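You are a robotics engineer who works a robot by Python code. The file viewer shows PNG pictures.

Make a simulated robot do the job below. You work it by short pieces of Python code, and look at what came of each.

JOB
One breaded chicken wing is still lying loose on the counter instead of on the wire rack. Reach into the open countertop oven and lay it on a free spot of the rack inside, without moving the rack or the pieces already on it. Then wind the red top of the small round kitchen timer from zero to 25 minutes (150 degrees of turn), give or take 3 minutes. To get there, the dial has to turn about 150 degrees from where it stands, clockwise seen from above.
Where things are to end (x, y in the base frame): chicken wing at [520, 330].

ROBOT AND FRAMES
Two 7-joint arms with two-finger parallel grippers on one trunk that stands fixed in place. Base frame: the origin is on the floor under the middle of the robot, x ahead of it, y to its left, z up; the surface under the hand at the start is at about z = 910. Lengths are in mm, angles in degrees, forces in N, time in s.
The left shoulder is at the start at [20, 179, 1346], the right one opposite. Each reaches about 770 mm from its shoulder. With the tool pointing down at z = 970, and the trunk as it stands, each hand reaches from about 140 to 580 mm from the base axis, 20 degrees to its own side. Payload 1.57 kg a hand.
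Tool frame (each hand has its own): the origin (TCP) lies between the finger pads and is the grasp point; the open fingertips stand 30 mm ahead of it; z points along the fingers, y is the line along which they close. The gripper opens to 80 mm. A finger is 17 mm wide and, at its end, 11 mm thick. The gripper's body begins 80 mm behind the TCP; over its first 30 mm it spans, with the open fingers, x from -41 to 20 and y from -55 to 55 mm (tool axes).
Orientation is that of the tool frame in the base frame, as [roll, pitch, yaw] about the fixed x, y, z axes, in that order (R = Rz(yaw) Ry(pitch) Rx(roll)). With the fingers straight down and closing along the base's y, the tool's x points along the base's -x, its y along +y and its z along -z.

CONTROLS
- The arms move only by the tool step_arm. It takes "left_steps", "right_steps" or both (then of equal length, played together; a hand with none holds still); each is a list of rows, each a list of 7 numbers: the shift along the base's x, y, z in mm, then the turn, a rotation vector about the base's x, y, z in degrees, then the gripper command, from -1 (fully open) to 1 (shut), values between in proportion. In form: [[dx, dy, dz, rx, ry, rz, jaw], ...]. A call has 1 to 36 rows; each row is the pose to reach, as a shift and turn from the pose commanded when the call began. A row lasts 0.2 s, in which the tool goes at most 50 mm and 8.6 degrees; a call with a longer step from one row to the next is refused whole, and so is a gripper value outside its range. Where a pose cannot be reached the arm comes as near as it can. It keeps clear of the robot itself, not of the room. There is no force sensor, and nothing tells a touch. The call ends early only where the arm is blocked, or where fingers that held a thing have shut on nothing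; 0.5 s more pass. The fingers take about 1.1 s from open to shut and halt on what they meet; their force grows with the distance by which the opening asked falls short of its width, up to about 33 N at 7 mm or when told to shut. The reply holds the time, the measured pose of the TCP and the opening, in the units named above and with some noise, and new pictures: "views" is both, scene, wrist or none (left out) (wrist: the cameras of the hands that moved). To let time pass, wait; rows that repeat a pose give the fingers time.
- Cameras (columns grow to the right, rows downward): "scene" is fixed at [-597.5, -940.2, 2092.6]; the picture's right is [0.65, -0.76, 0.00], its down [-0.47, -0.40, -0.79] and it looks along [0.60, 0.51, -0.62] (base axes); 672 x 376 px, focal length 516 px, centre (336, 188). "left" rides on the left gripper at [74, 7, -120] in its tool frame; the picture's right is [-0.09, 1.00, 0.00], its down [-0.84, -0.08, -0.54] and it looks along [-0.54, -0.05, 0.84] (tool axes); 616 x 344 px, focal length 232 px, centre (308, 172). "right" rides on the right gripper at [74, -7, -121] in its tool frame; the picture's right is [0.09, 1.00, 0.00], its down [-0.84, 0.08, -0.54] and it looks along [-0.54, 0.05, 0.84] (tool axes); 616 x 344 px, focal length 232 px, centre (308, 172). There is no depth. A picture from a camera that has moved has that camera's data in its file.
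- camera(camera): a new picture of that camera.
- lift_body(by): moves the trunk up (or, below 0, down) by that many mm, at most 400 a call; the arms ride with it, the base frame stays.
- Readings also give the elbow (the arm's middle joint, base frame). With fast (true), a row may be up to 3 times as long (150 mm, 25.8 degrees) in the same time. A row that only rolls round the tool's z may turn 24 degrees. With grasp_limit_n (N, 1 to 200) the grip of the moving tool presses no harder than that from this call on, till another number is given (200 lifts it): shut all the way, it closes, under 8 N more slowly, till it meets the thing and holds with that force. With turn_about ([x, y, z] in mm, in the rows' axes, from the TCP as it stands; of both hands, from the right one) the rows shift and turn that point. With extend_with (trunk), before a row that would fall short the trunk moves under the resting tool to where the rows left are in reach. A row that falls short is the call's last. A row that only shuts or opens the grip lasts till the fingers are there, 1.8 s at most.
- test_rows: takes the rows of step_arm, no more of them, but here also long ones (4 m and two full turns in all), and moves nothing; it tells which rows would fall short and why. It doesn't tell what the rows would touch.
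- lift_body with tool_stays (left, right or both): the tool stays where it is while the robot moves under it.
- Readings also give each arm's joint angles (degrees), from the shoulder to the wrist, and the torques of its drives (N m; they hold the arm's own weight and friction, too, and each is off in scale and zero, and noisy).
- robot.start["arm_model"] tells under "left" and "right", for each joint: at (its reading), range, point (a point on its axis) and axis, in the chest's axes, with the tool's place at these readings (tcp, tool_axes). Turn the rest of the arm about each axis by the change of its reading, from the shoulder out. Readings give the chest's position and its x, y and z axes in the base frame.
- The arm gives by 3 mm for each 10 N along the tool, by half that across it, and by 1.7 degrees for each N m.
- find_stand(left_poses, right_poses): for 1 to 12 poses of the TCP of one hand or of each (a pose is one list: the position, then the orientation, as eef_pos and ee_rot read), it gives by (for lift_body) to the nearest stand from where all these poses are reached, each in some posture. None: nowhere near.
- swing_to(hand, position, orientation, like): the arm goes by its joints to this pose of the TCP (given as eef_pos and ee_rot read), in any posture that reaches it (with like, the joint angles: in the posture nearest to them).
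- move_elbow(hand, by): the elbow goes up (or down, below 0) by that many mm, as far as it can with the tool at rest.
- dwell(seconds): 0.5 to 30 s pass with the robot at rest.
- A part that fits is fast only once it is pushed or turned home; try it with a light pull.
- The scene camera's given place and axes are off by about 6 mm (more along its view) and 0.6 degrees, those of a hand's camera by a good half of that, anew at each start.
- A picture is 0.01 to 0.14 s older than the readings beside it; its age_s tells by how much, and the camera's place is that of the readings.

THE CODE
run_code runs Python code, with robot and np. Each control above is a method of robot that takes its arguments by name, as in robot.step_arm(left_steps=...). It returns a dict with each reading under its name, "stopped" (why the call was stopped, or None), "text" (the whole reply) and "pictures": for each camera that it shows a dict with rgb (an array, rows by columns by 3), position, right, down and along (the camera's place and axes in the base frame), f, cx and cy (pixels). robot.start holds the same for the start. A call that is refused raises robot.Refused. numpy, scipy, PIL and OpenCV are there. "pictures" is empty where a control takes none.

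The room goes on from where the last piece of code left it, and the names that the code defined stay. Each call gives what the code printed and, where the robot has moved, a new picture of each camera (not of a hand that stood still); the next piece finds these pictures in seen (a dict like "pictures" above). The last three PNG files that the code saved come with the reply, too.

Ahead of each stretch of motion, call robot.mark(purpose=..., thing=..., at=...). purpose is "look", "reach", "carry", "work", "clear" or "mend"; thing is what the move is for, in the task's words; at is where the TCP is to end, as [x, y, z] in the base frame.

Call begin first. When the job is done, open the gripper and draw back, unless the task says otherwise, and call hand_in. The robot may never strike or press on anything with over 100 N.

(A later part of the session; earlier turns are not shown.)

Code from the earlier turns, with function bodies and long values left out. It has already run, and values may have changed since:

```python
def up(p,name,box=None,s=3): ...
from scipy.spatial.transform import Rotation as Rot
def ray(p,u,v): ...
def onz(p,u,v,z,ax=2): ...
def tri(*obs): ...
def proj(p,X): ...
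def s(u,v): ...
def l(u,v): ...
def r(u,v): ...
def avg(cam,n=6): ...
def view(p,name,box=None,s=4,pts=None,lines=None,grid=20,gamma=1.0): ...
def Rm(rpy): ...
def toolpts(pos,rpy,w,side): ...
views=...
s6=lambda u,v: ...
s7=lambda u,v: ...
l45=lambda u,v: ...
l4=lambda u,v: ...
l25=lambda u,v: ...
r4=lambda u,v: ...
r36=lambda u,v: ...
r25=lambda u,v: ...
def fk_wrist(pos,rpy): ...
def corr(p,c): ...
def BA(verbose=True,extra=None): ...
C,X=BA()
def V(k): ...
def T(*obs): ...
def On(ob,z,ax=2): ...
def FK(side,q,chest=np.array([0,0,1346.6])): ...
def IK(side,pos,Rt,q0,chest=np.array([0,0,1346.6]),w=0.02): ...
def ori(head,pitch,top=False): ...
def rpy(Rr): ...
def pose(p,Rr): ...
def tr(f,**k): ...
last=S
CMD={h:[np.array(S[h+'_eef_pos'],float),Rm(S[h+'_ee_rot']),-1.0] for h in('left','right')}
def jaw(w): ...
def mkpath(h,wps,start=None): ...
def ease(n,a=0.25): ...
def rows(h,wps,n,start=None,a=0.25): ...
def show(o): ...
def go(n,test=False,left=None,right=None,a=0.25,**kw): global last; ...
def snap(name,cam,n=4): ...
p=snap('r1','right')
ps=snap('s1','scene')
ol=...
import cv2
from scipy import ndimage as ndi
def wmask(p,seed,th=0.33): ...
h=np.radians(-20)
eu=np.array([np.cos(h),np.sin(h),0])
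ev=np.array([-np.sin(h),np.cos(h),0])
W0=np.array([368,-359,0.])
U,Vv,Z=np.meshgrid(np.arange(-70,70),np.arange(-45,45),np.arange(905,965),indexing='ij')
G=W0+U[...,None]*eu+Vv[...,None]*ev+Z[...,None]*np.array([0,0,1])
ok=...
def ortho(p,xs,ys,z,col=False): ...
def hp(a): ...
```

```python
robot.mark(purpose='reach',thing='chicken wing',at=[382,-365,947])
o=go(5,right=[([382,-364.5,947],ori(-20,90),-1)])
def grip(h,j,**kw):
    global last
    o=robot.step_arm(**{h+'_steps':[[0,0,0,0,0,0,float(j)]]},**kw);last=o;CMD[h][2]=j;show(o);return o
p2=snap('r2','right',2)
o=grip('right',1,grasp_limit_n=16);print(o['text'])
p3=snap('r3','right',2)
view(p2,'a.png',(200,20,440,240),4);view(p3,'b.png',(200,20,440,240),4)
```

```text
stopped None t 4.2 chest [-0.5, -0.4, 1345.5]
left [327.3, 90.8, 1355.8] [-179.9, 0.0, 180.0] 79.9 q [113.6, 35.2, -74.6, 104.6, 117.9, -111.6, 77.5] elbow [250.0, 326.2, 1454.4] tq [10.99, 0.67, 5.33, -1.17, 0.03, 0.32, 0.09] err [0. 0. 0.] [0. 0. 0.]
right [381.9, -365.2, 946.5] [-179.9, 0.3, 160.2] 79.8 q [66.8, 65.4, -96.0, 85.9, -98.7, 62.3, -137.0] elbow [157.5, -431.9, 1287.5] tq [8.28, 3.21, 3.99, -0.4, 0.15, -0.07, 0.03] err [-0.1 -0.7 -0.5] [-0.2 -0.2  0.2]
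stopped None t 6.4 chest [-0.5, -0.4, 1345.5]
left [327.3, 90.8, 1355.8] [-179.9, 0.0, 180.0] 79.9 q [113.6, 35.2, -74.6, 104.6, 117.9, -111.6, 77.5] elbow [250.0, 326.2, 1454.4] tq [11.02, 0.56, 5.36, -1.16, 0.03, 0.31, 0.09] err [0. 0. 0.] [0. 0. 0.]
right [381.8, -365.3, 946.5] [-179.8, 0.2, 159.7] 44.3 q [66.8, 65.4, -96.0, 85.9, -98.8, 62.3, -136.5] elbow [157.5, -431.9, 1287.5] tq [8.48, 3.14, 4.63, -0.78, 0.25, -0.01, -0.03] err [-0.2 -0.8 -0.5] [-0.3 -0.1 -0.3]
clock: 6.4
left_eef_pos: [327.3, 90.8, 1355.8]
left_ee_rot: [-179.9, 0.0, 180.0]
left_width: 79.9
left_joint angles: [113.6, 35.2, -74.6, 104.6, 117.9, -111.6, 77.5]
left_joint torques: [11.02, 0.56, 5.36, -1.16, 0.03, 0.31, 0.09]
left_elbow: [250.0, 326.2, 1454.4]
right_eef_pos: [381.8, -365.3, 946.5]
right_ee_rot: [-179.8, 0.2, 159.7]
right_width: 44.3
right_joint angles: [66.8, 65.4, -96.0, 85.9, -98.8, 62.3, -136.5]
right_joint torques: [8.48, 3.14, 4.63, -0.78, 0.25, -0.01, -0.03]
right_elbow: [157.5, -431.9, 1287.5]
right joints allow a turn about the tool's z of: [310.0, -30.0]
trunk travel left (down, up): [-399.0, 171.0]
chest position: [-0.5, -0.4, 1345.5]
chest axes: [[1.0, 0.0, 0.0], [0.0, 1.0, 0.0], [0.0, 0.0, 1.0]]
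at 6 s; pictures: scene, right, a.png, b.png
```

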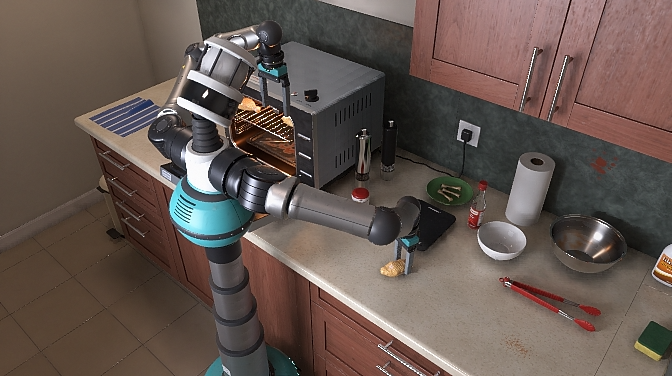

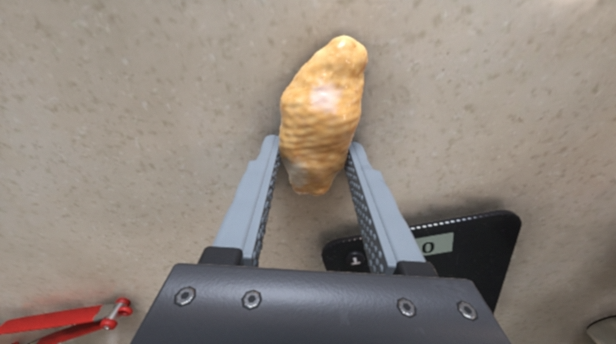

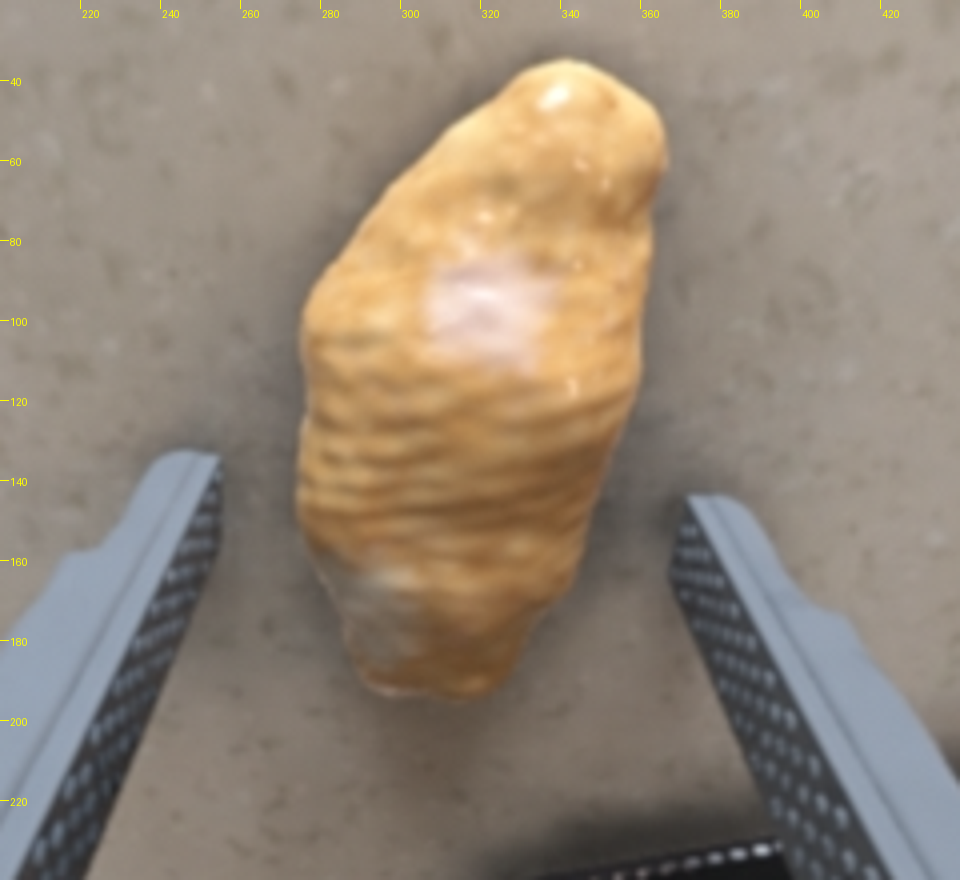

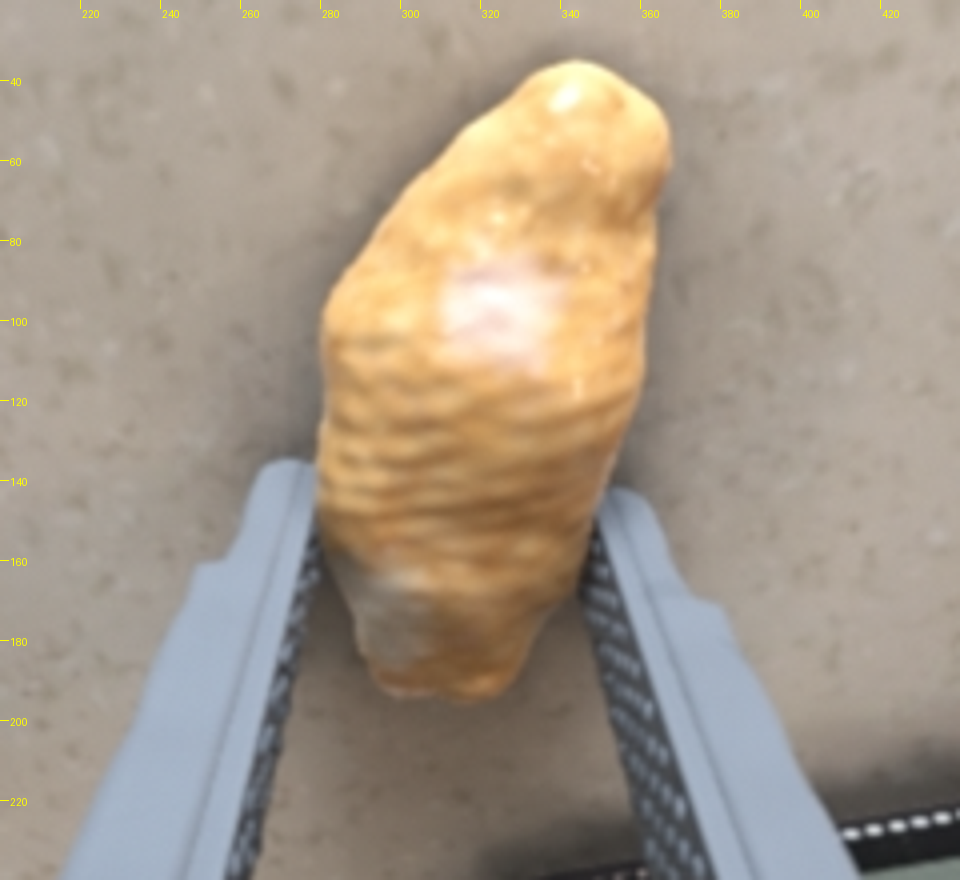

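```python
Rw=[([383,-358,1000],ori(-21,90),1),([402,-170,1090],ori(-46,90),1),([393.8,-61.9,1098.5],ori(-55,90),1)]
Lw=[([355,65,1220],ori(-42,58),-1),([339,16.4,1085],ori(-55,20),-1)]
t=tr(robot.test_rows,left_steps=rows('left',Lw,19),right_steps=rows('right',Rw,19));print(t)
if t.startswith('every'):
    robot.mark(purpose='carry',thing='chicken wing',at=[394,-62,1098])
    o=go(19,left=Lw,right=Rw)
    pr=snap('r4','right',3);pl=snap('l4','left',3);ps=snap('s4','scene',5)
    view(pr,'a.png',None,2.5);view(pl,'b.png',None,2.5);view(ps,'c.png',(215,70,335,180),10,grid=10,pts=[[520,330,1126]])
```

```text
every row is in reach
stopped None t 10.6 chest [0.8, -0.7, 1346.3]
left [338.4, 17.0, 1083.9] [-180.0, 69.9, 125.1] 79.9 q [37.1, 61.1, -78.4, 132.2, -6.6, -19.8, 58.7] elbow [120.8, 421.9, 1215.9] tq [6.7, 5.5, 5.07, 3.85, -0.15, 0.84, 0.11] err [-0.6  0.6 -1.1] [0.1 0.1 0.1]
right [393.2, -63.2, 1098.3] [-179.9, 0.1, 125.0] 44.0 q [84.0, 31.7, -89.7, 103.0, -95.7, 88.4, -53.7] elbow [283.1, -307.3, 1318.2] tq [11.53, -0.36, 5.4, -0.64, 0.21, -0.18, -0.02] err [-0.6 -1.3 -0.2] [-0.1  0.  -0. ]
at 11 s; pictures: scene, right, left, a.png, b.png, c.png
```

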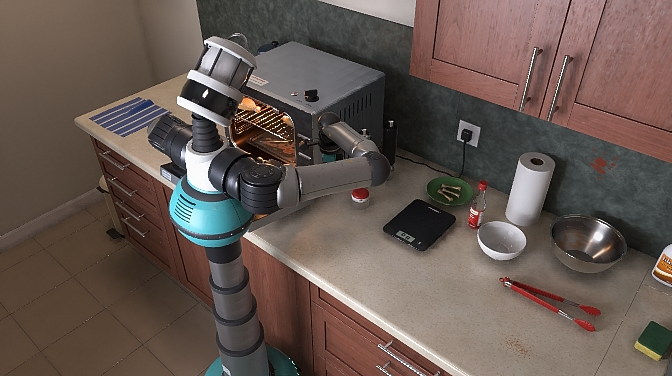

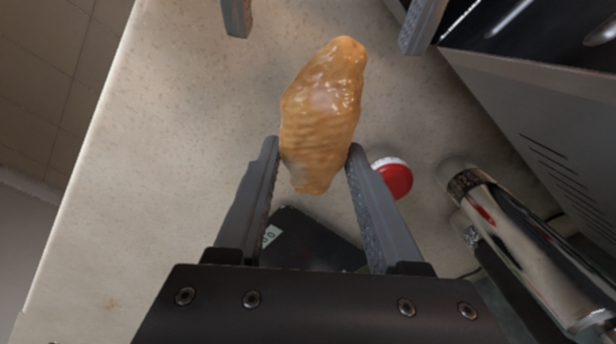

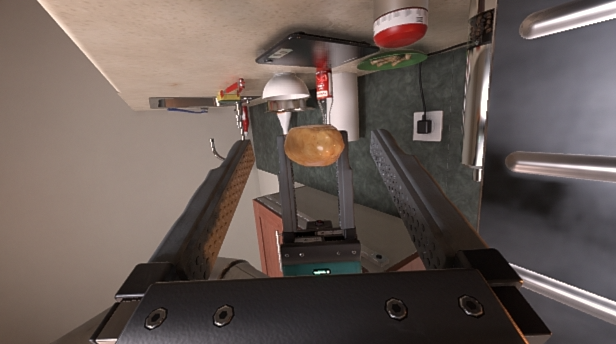

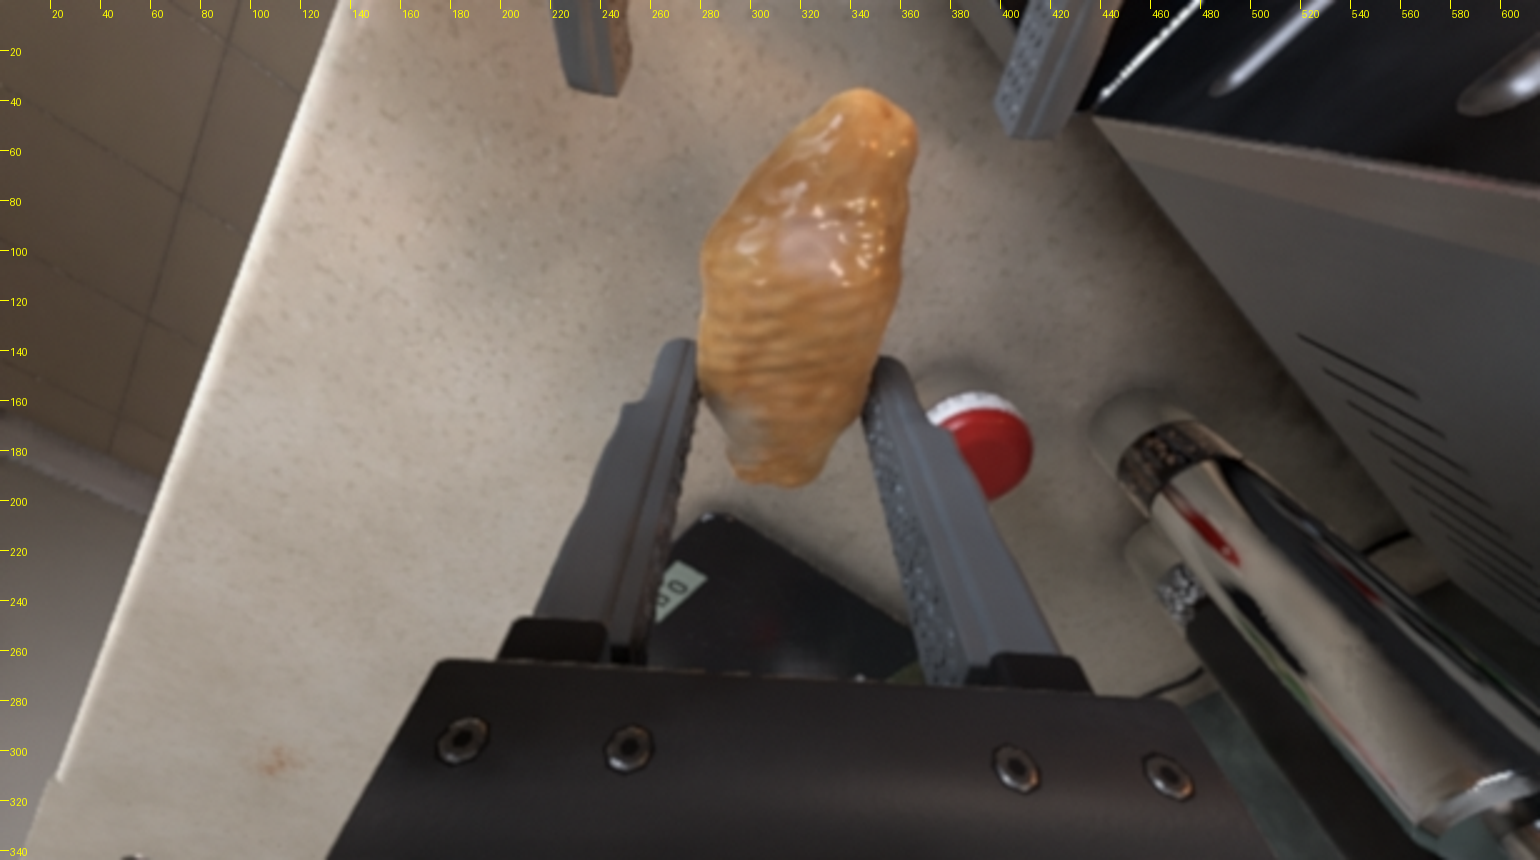

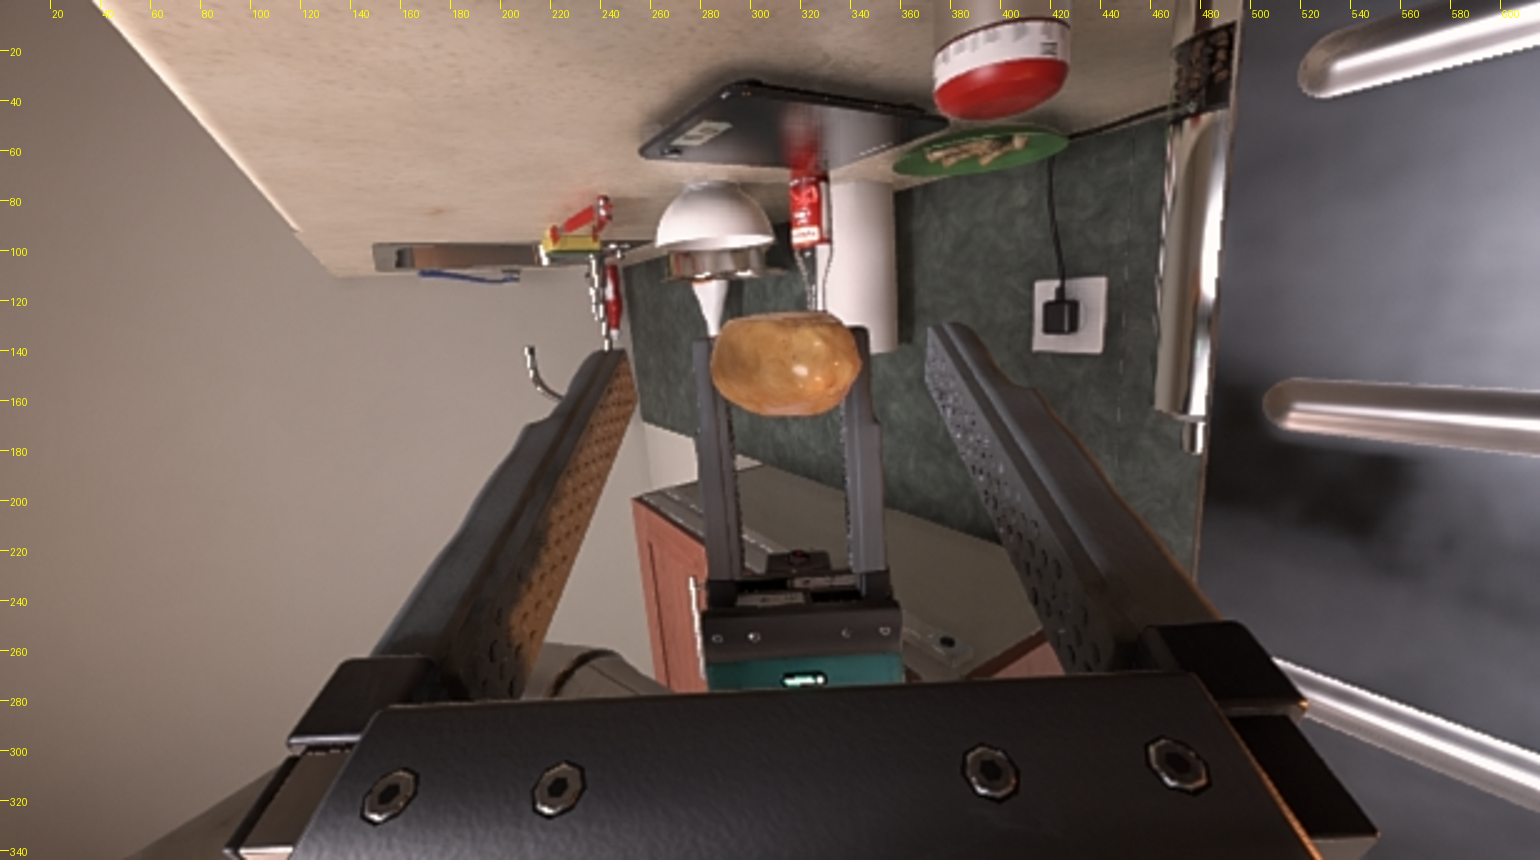

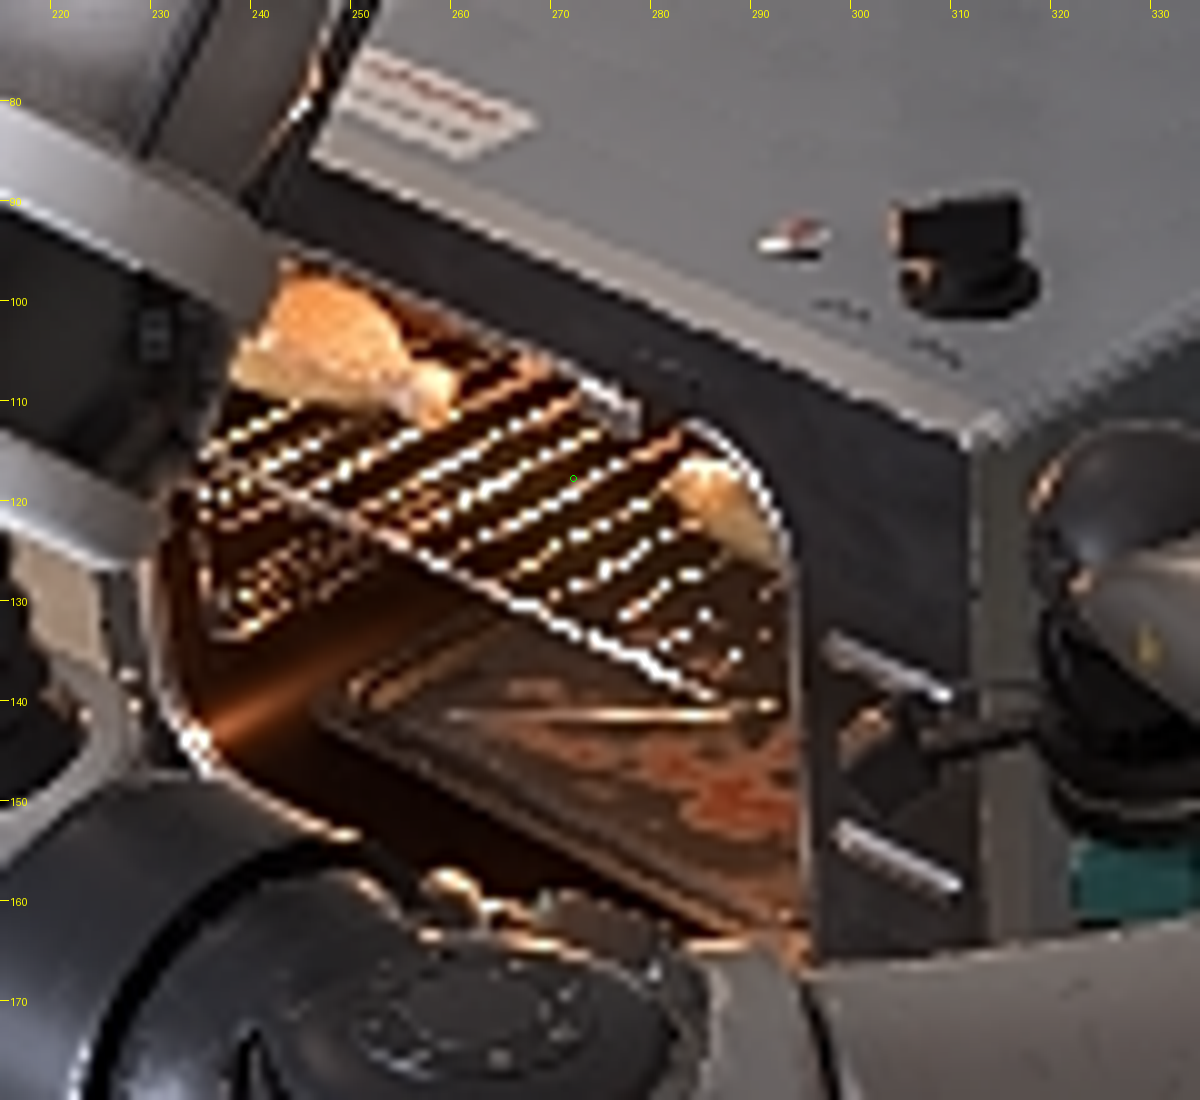

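```python
def fingerlines(h,w=None,pos=None,Rr=None):
    pos=np.array(last[h+'_eef_pos']) if pos is None else np.array(pos);Rr=Rm(last[h+'_ee_rot']) if Rr is None else Rr;w=(last[h+'_width'] if w is None else w)/2+0.8
    L_=[]
    for sy in(-1,1):
        L_.append([pos+Rr@np.array(q) for q in[(8.5,sy*w,-30),(8.5,sy*w,30),(-8.5,sy*w,30),(-8.5,sy*w,-30)]])
        L_.append([pos+Rr@np.array(q) for q in[(8.5,sy*w,30),(8.5,sy*(w+10),30),(-8.5,sy*(w+10),30),(-8.5,sy*w,30)]])
    return L_
fl=fingerlines('left')+fingerlines('right')
view(pr,'a.png',(200,0,450,210),5,lines=fl+fingerlines('left',48,[368,-25,1085]),gamma=.7)
view(pl,'b.png',(220,100,410,270),7,lines=fl+fingerlines('left',48,[368,-25,1085]),gamma=.7)
view(pl,'c.png',(350,0,450,60),12,grid=10)
```

```text
at 11 s; pictures: a.png, b.png, c.png
```

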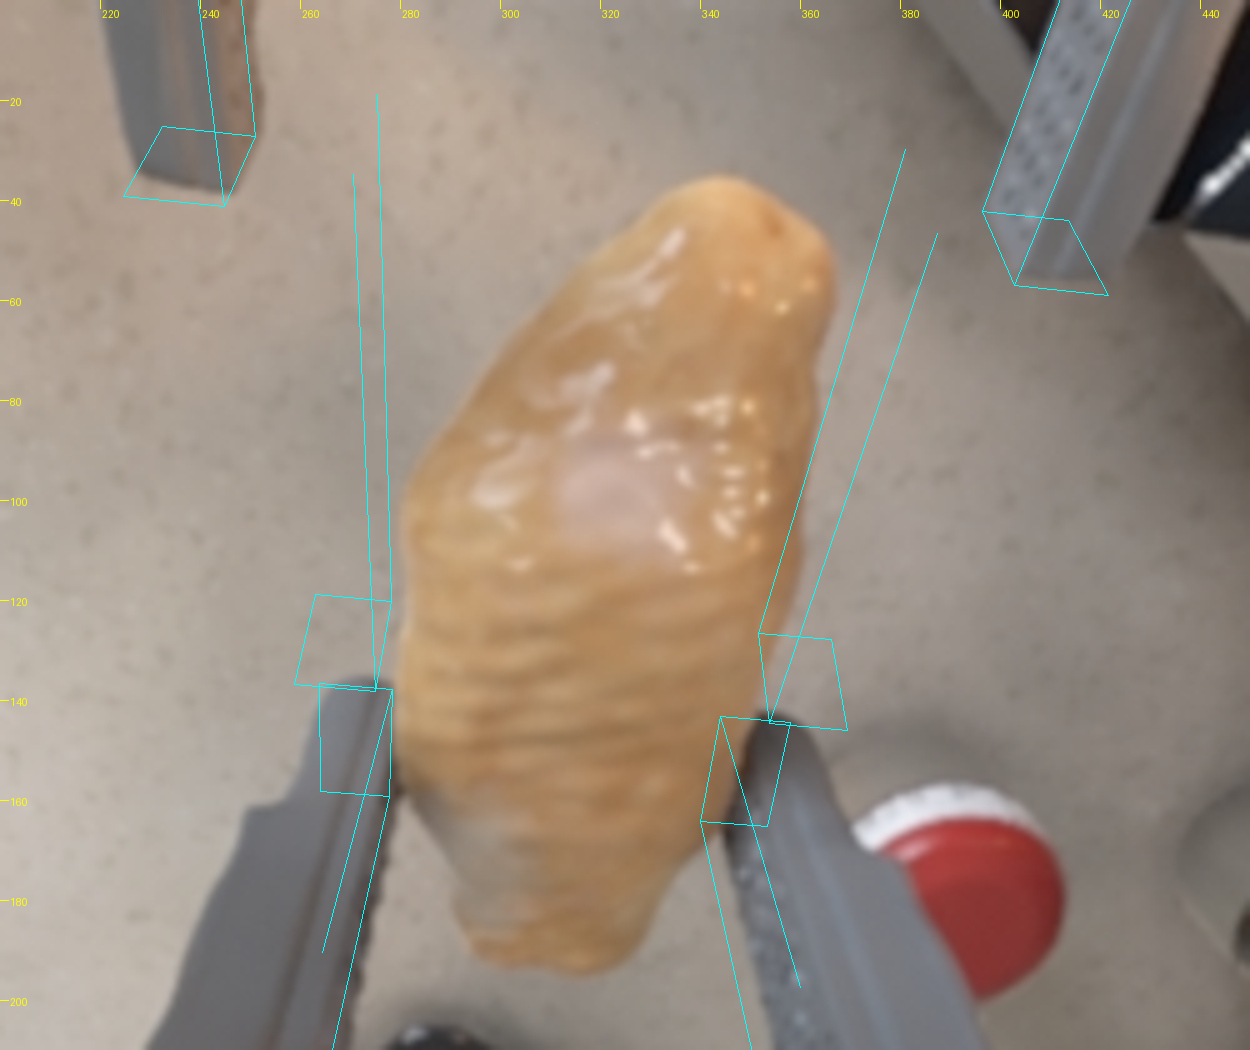

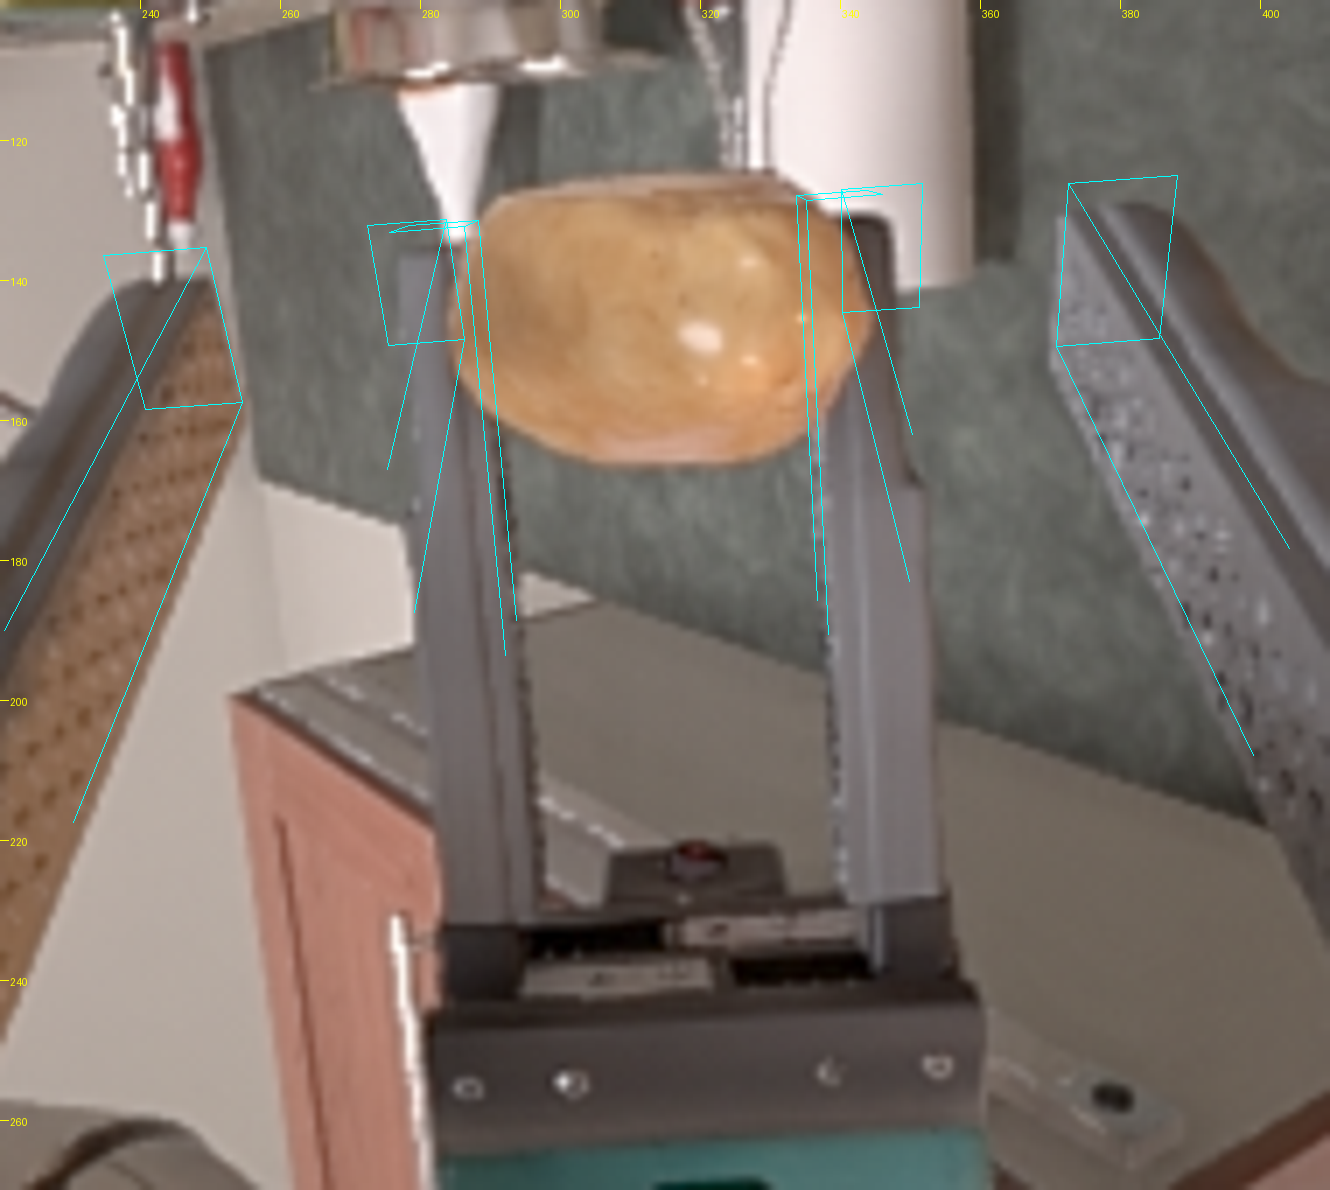

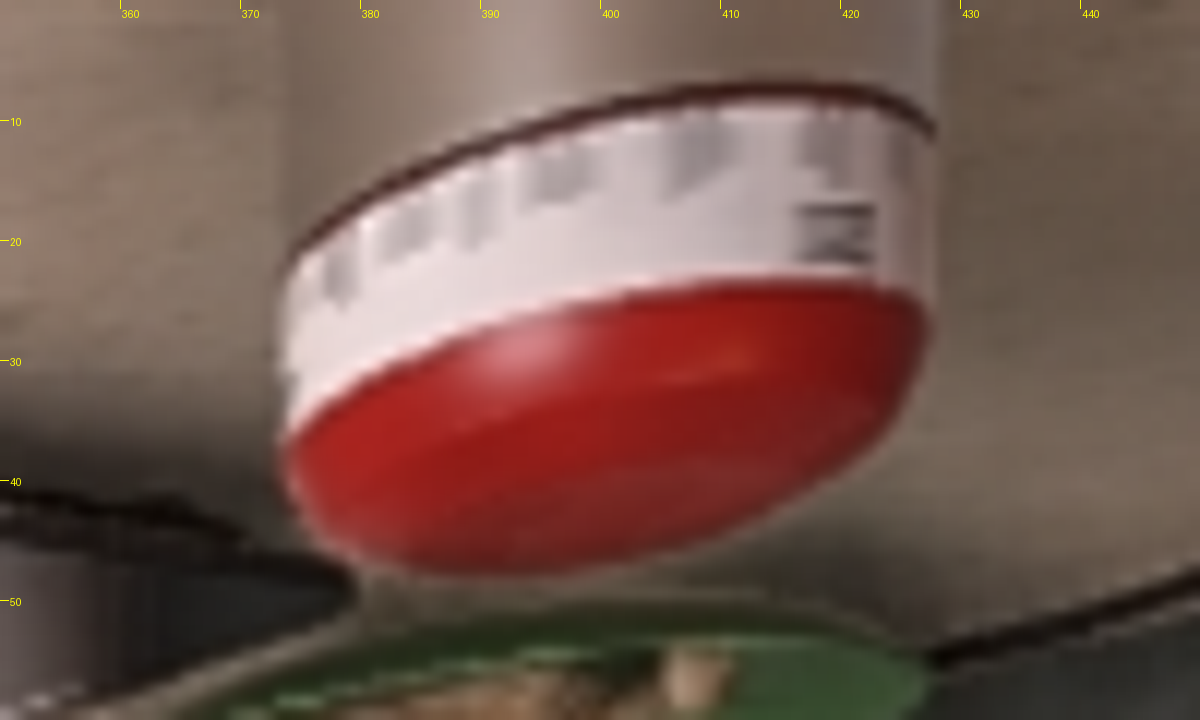

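```python
for k,(c,p,tp) in views.items():
    if tp is None: continue
    o_,Rr=tp;B=np.array([p['right'],p['down'],p['along']]).T
    print(k,Rr.T@(p['position']-o_),np.round(Rot.from_matrix(Rr.T@B).as_euler('xyz',degrees=True),2).tolist())
```

```text
l0 [  75.5    6.9 -120.5] [-32.72, 0.06, 95.36]
r0 [  72.    -6.6 -119.3] [-32.91, 0.13, 84.73]
r1 [  72.6   -4.6 -120.4] [-32.79, -0.03, 84.74]
l1 [  75.5    6.9 -120.6] [-32.72, 0.06, 95.35]
r2 [  72.2   -6.8 -119.2] [-32.74, 0.06, 84.64]
r3 [  71.3   -6.  -119.1] [-32.83, 0.09, 84.68]
r4 [  72.9   -4.6 -119.2] [-32.72, 0.11, 84.74]
l4 [  72.5    6.7 -120.5] [-32.77, -0.02, 95.26]
at 11 s; pictures: none, as the robot has not moved
```

```python
MT={}
for k in('l0','r0'):
    c,p,(o_,Rr)=views[k];MT[c]=(Rr.T@(p['position']-o_),Rr.T@np.array([p['right'],p['down'],p['along']]).T)
def tie(k):
    c,p,tp=views[k]
    if tp is None: return
    o_,Rr=tp;p['position']=o_+Rr@MT[c][0];p['right'],p['down'],p['along']=(Rr@MT[c][1]).T
for k in views: tie(k)
def snap(name,cam,n=4):
    p=avg(cam,n)
    views[name]=(cam,p,None if cam=='scene' else (np.array(last[cam+'_eef_pos']),Rm(last[cam+'_ee_rot'])));tie(name);return V(name)
pr=V('r4');pl=V('l4')
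view(pr,'a.png',(200,0,450,210),5,lines=fl+fingerlines('left',48,[368,-25,1085]),gamma=.7,pts=list(X.values()))
rp=np.array(last['right_eef_pos']);rR=Rm(last['right_ee_rot'])
view(pl,'b.png',(220,30,410,270),5.5,lines=fl+fingerlines('left',48,[368,-25,1085]),gamma=.7,pts=list(X.values())+[rp+rR@np.array([19.9,y,-88]) for y in(-33.7,-18.5,18.5,33.7)])
```

```text
at 11 s; pictures: a.png, b.png
```

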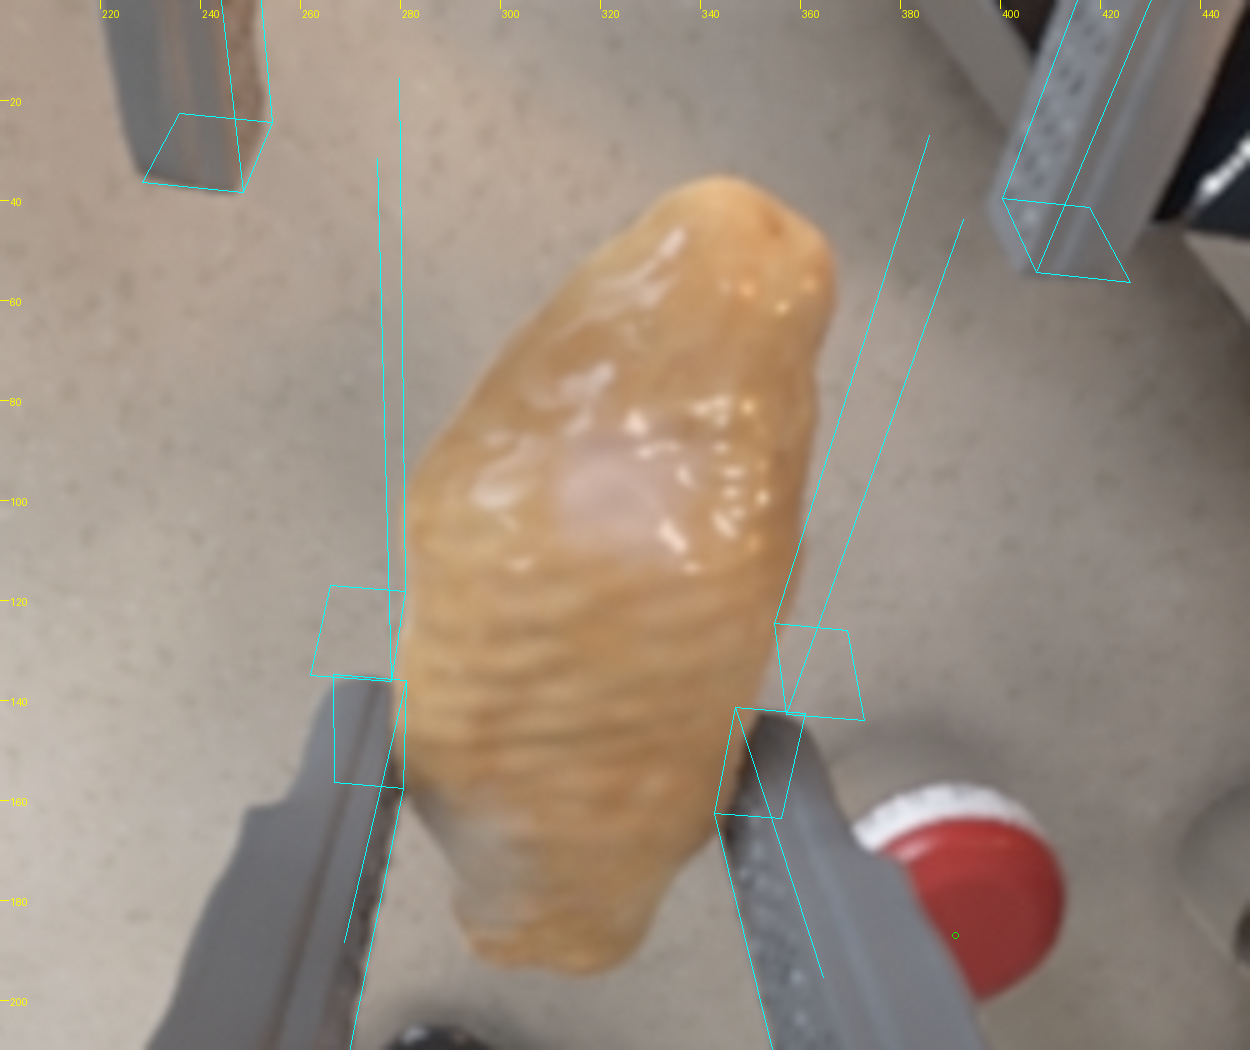

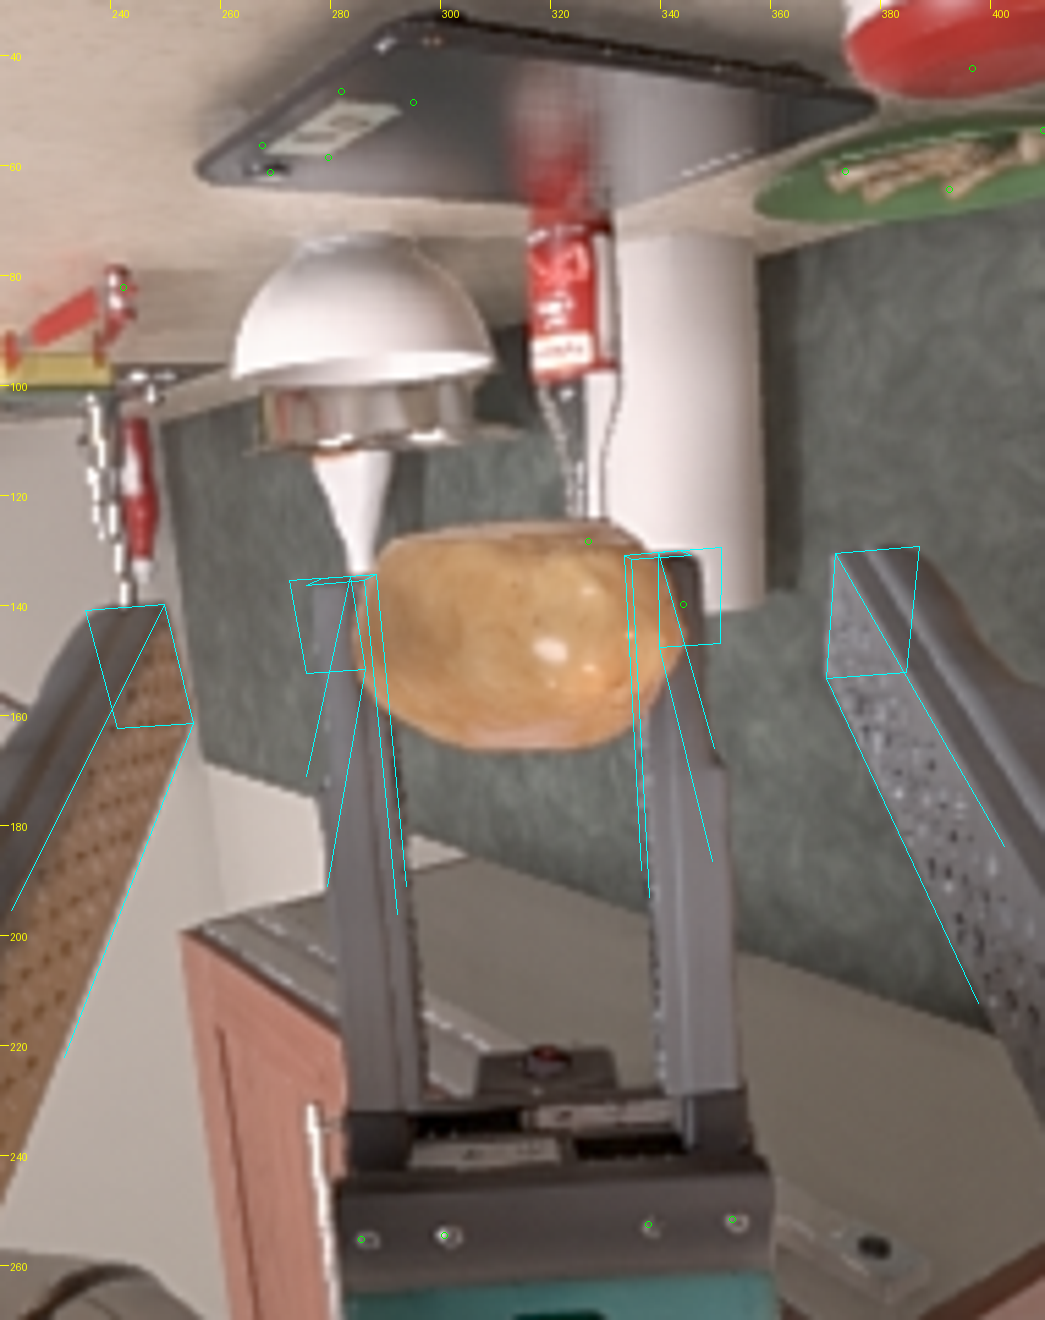

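```python
robot.mark(purpose='reach',thing='chicken wing',at=[368,-25,1085])
o=go(4,left=[([368.7,-25,1085.5],ori(-55,20),-1)])
o=grip('left',1,grasp_limit_n=16)
pr=snap('r5','right',2);pl=snap('l5','left',2)
view(pr,'a.png',(200,0,450,210),4,gamma=.7)
view(pl,'b.png',(220,70,410,230),5,gamma=.7)
```

```text
stopped None t 11.7 chest [0.8, -0.7, 1345.9]
left [368.9, -26.2, 1084.0] [180.0, 69.9, 125.1] 79.9 q [45.0, 50.8, -82.8, 126.2, -2.3, -24.8, 57.8] elbow [168.7, 386.3, 1200.3] tq [8.31, 3.64, 5.28, 3.96, -0.29, 0.73, 0.08] err [ 0.2 -1.2 -1.5] [0.1 0.1 0.1]
right [393.3, -63.4, 1098.4] [-180.0, 0.0, 125.1] 44.0 q [84.1, 31.7, -89.6, 103.0, -95.6, 88.5, -53.7] elbow [283.1, -307.3, 1318.2] tq [12.1, -0.25, 5.12, -0.82, 0.26, -0.11, -0.02] err [-0.5 -1.5 -0.1] [-0.   0.   0.1]
stopped None t 14.0 chest [0.8, -0.6, 1345.9]
left [368.6, -26.7, 1085.5] [-179.5, 70.0, 125.5] 45.1 q [44.9, 50.8, -82.7, 126.2, -2.2, -24.6, 57.8] elbow [168.7, 386.3, 1200.3] tq [8.15, 4.18, 4.91, 3.64, -0.18, 0.6, 0.06] err [-0.1 -1.7  0. ] [-0.1  0.1  0. ]
right [393.1, -63.5, 1098.2] [179.9, 0.1, 125.1] 42.9 q [84.1, 31.8, -89.7, 103.2, -95.8, 88.5, -53.6] elbow [283.1, -307.3, 1318.2] tq [12.96, -0.9, 5.6, -0.84, 0.17, -0.02, -0.02] err [-0.7 -1.6 -0.3] [-0.  -0.1  0.1]
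at 14 s; pictures: scene, left, a.png, b.png
```

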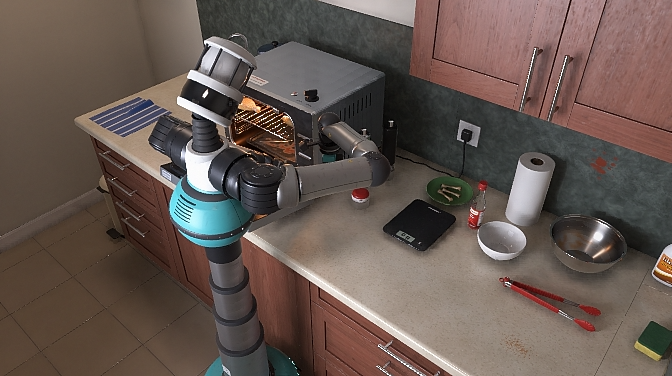

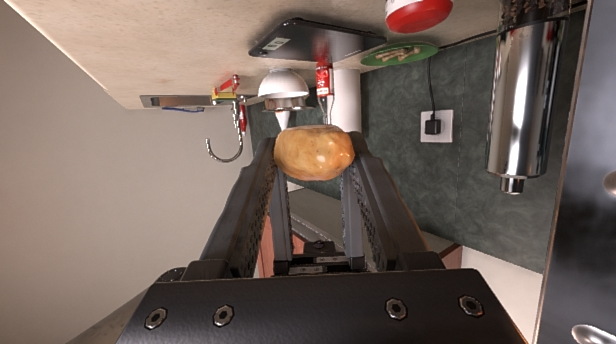

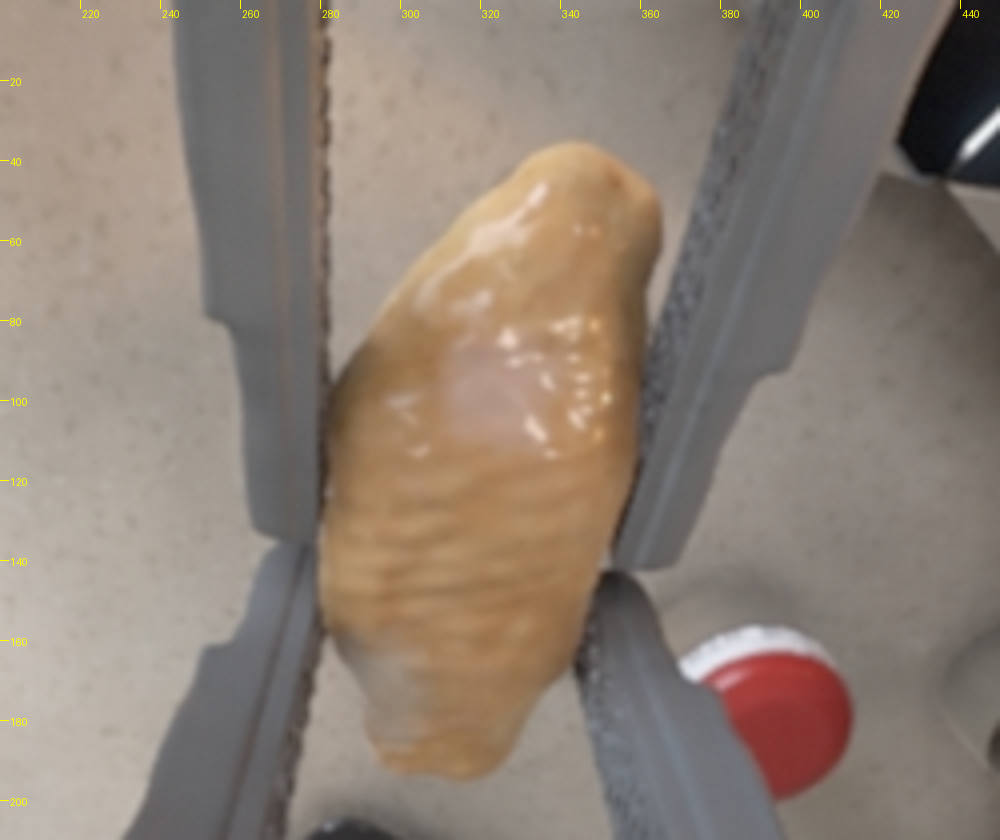

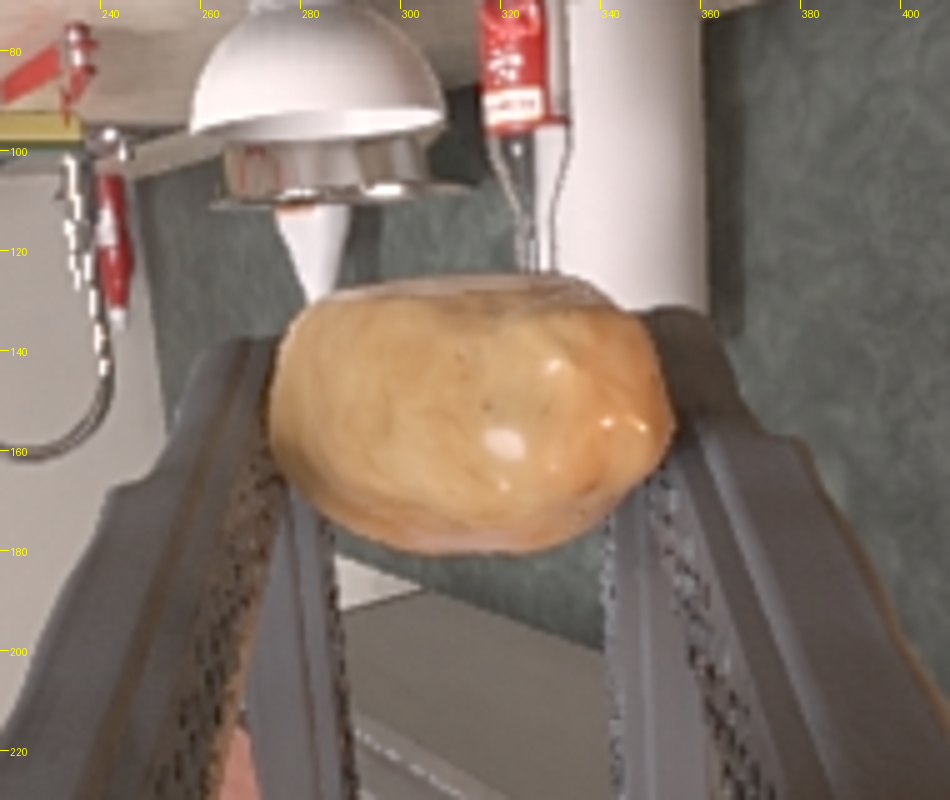

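```python
Lw=[([344,28,1088],ori(-54,20),1),([350,200,1122],ori(-36,20),1),([358,345,1170],ori(-13,20),1)]
t=tr(robot.test_rows,left_steps=rows('left',Lw,16));print(t)
if t.startswith('every'):
    robot.mark(purpose='clear',thing='chicken wing',at=[394,-62,1098])
    o=grip('right',-1)
    pl=snap('l6','left',1);pr=snap('r6','right',2)
    if o['left_width']>40:
        robot.mark(purpose='carry',thing='chicken wing',at=[491,332,1149])
        o=go(16,left=Lw)
        pl=snap('l7','left',4);pr=snap('r7','right',4)
        view(pl,'a.png',None,2.5,lines=[[(445,166,1126),(445,499,1126)],[(451,147,966),(451,508,966),(451,508,1230),(451,147,1230),(451,147,966)]],pts=[(500,380,1140),(525,285,1138),(520,330,1126)])
        view(V('r6'),'b.png',(200,0,450,210),4,gamma=.7)
```

```text
every row is in reach
stopped None t 15.0 chest [0.8, -0.6, 1345.9]
left [368.7, -26.6, 1085.0] [-179.9, 69.8, 125.2] 45.6 q [45.0, 50.8, -82.8, 126.2, -2.1, -24.7, 57.7] elbow [169.1, 386.9, 1202.4] tq [8.75, 2.9, 5.82, 4.21, -0.37, 0.88, 0.08] err [ 0.  -1.6 -0.5] [0.1 0.1 0.1]
right [393.5, -63.4, 1098.5] [179.9, 0.1, 125.1] 79.9 q [84.1, 31.7, -89.7, 103.1, -95.7, 88.5, -53.6] elbow [283.1, -307.3, 1318.2] tq [11.62, -0.43, 5.18, -0.23, 0.24, -0.01, -0.03] err [-0.3 -1.5  0. ] [-0.  -0.1  0.1]
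stopped None t 18.5 chest [0.7, -0.5, 1346.6]
left [358.8, 346.0, 1169.9] [-179.9, 69.6, 167.3] 45.6 q [3.3, 119.3, -55.2, 133.2, -70.2, -39.0, 162.2] elbow [27.6, 442.5, 1471.0] tq [3.88, 10.79, 4.52, 0.17, -0.11, -0.52, 0.04] err [ 0.8  1.  -0.1] [0.1 0.4 0.2]
right [393.4, -63.3, 1098.6] [179.9, 0.1, 125.1] 79.9 q [83.9, 31.7, -89.6, 103.1, -95.9, 88.5, -53.7] elbow [283.1, -307.3, 1318.2] tq [11.1, -0.59, 4.91, -0.76, 0.25, -0.04, -0.08] err [-0.4 -1.4  0.1] [-0.  -0.1  0.1]
at 19 s; pictures: scene, right, left, a.png, b.png
```

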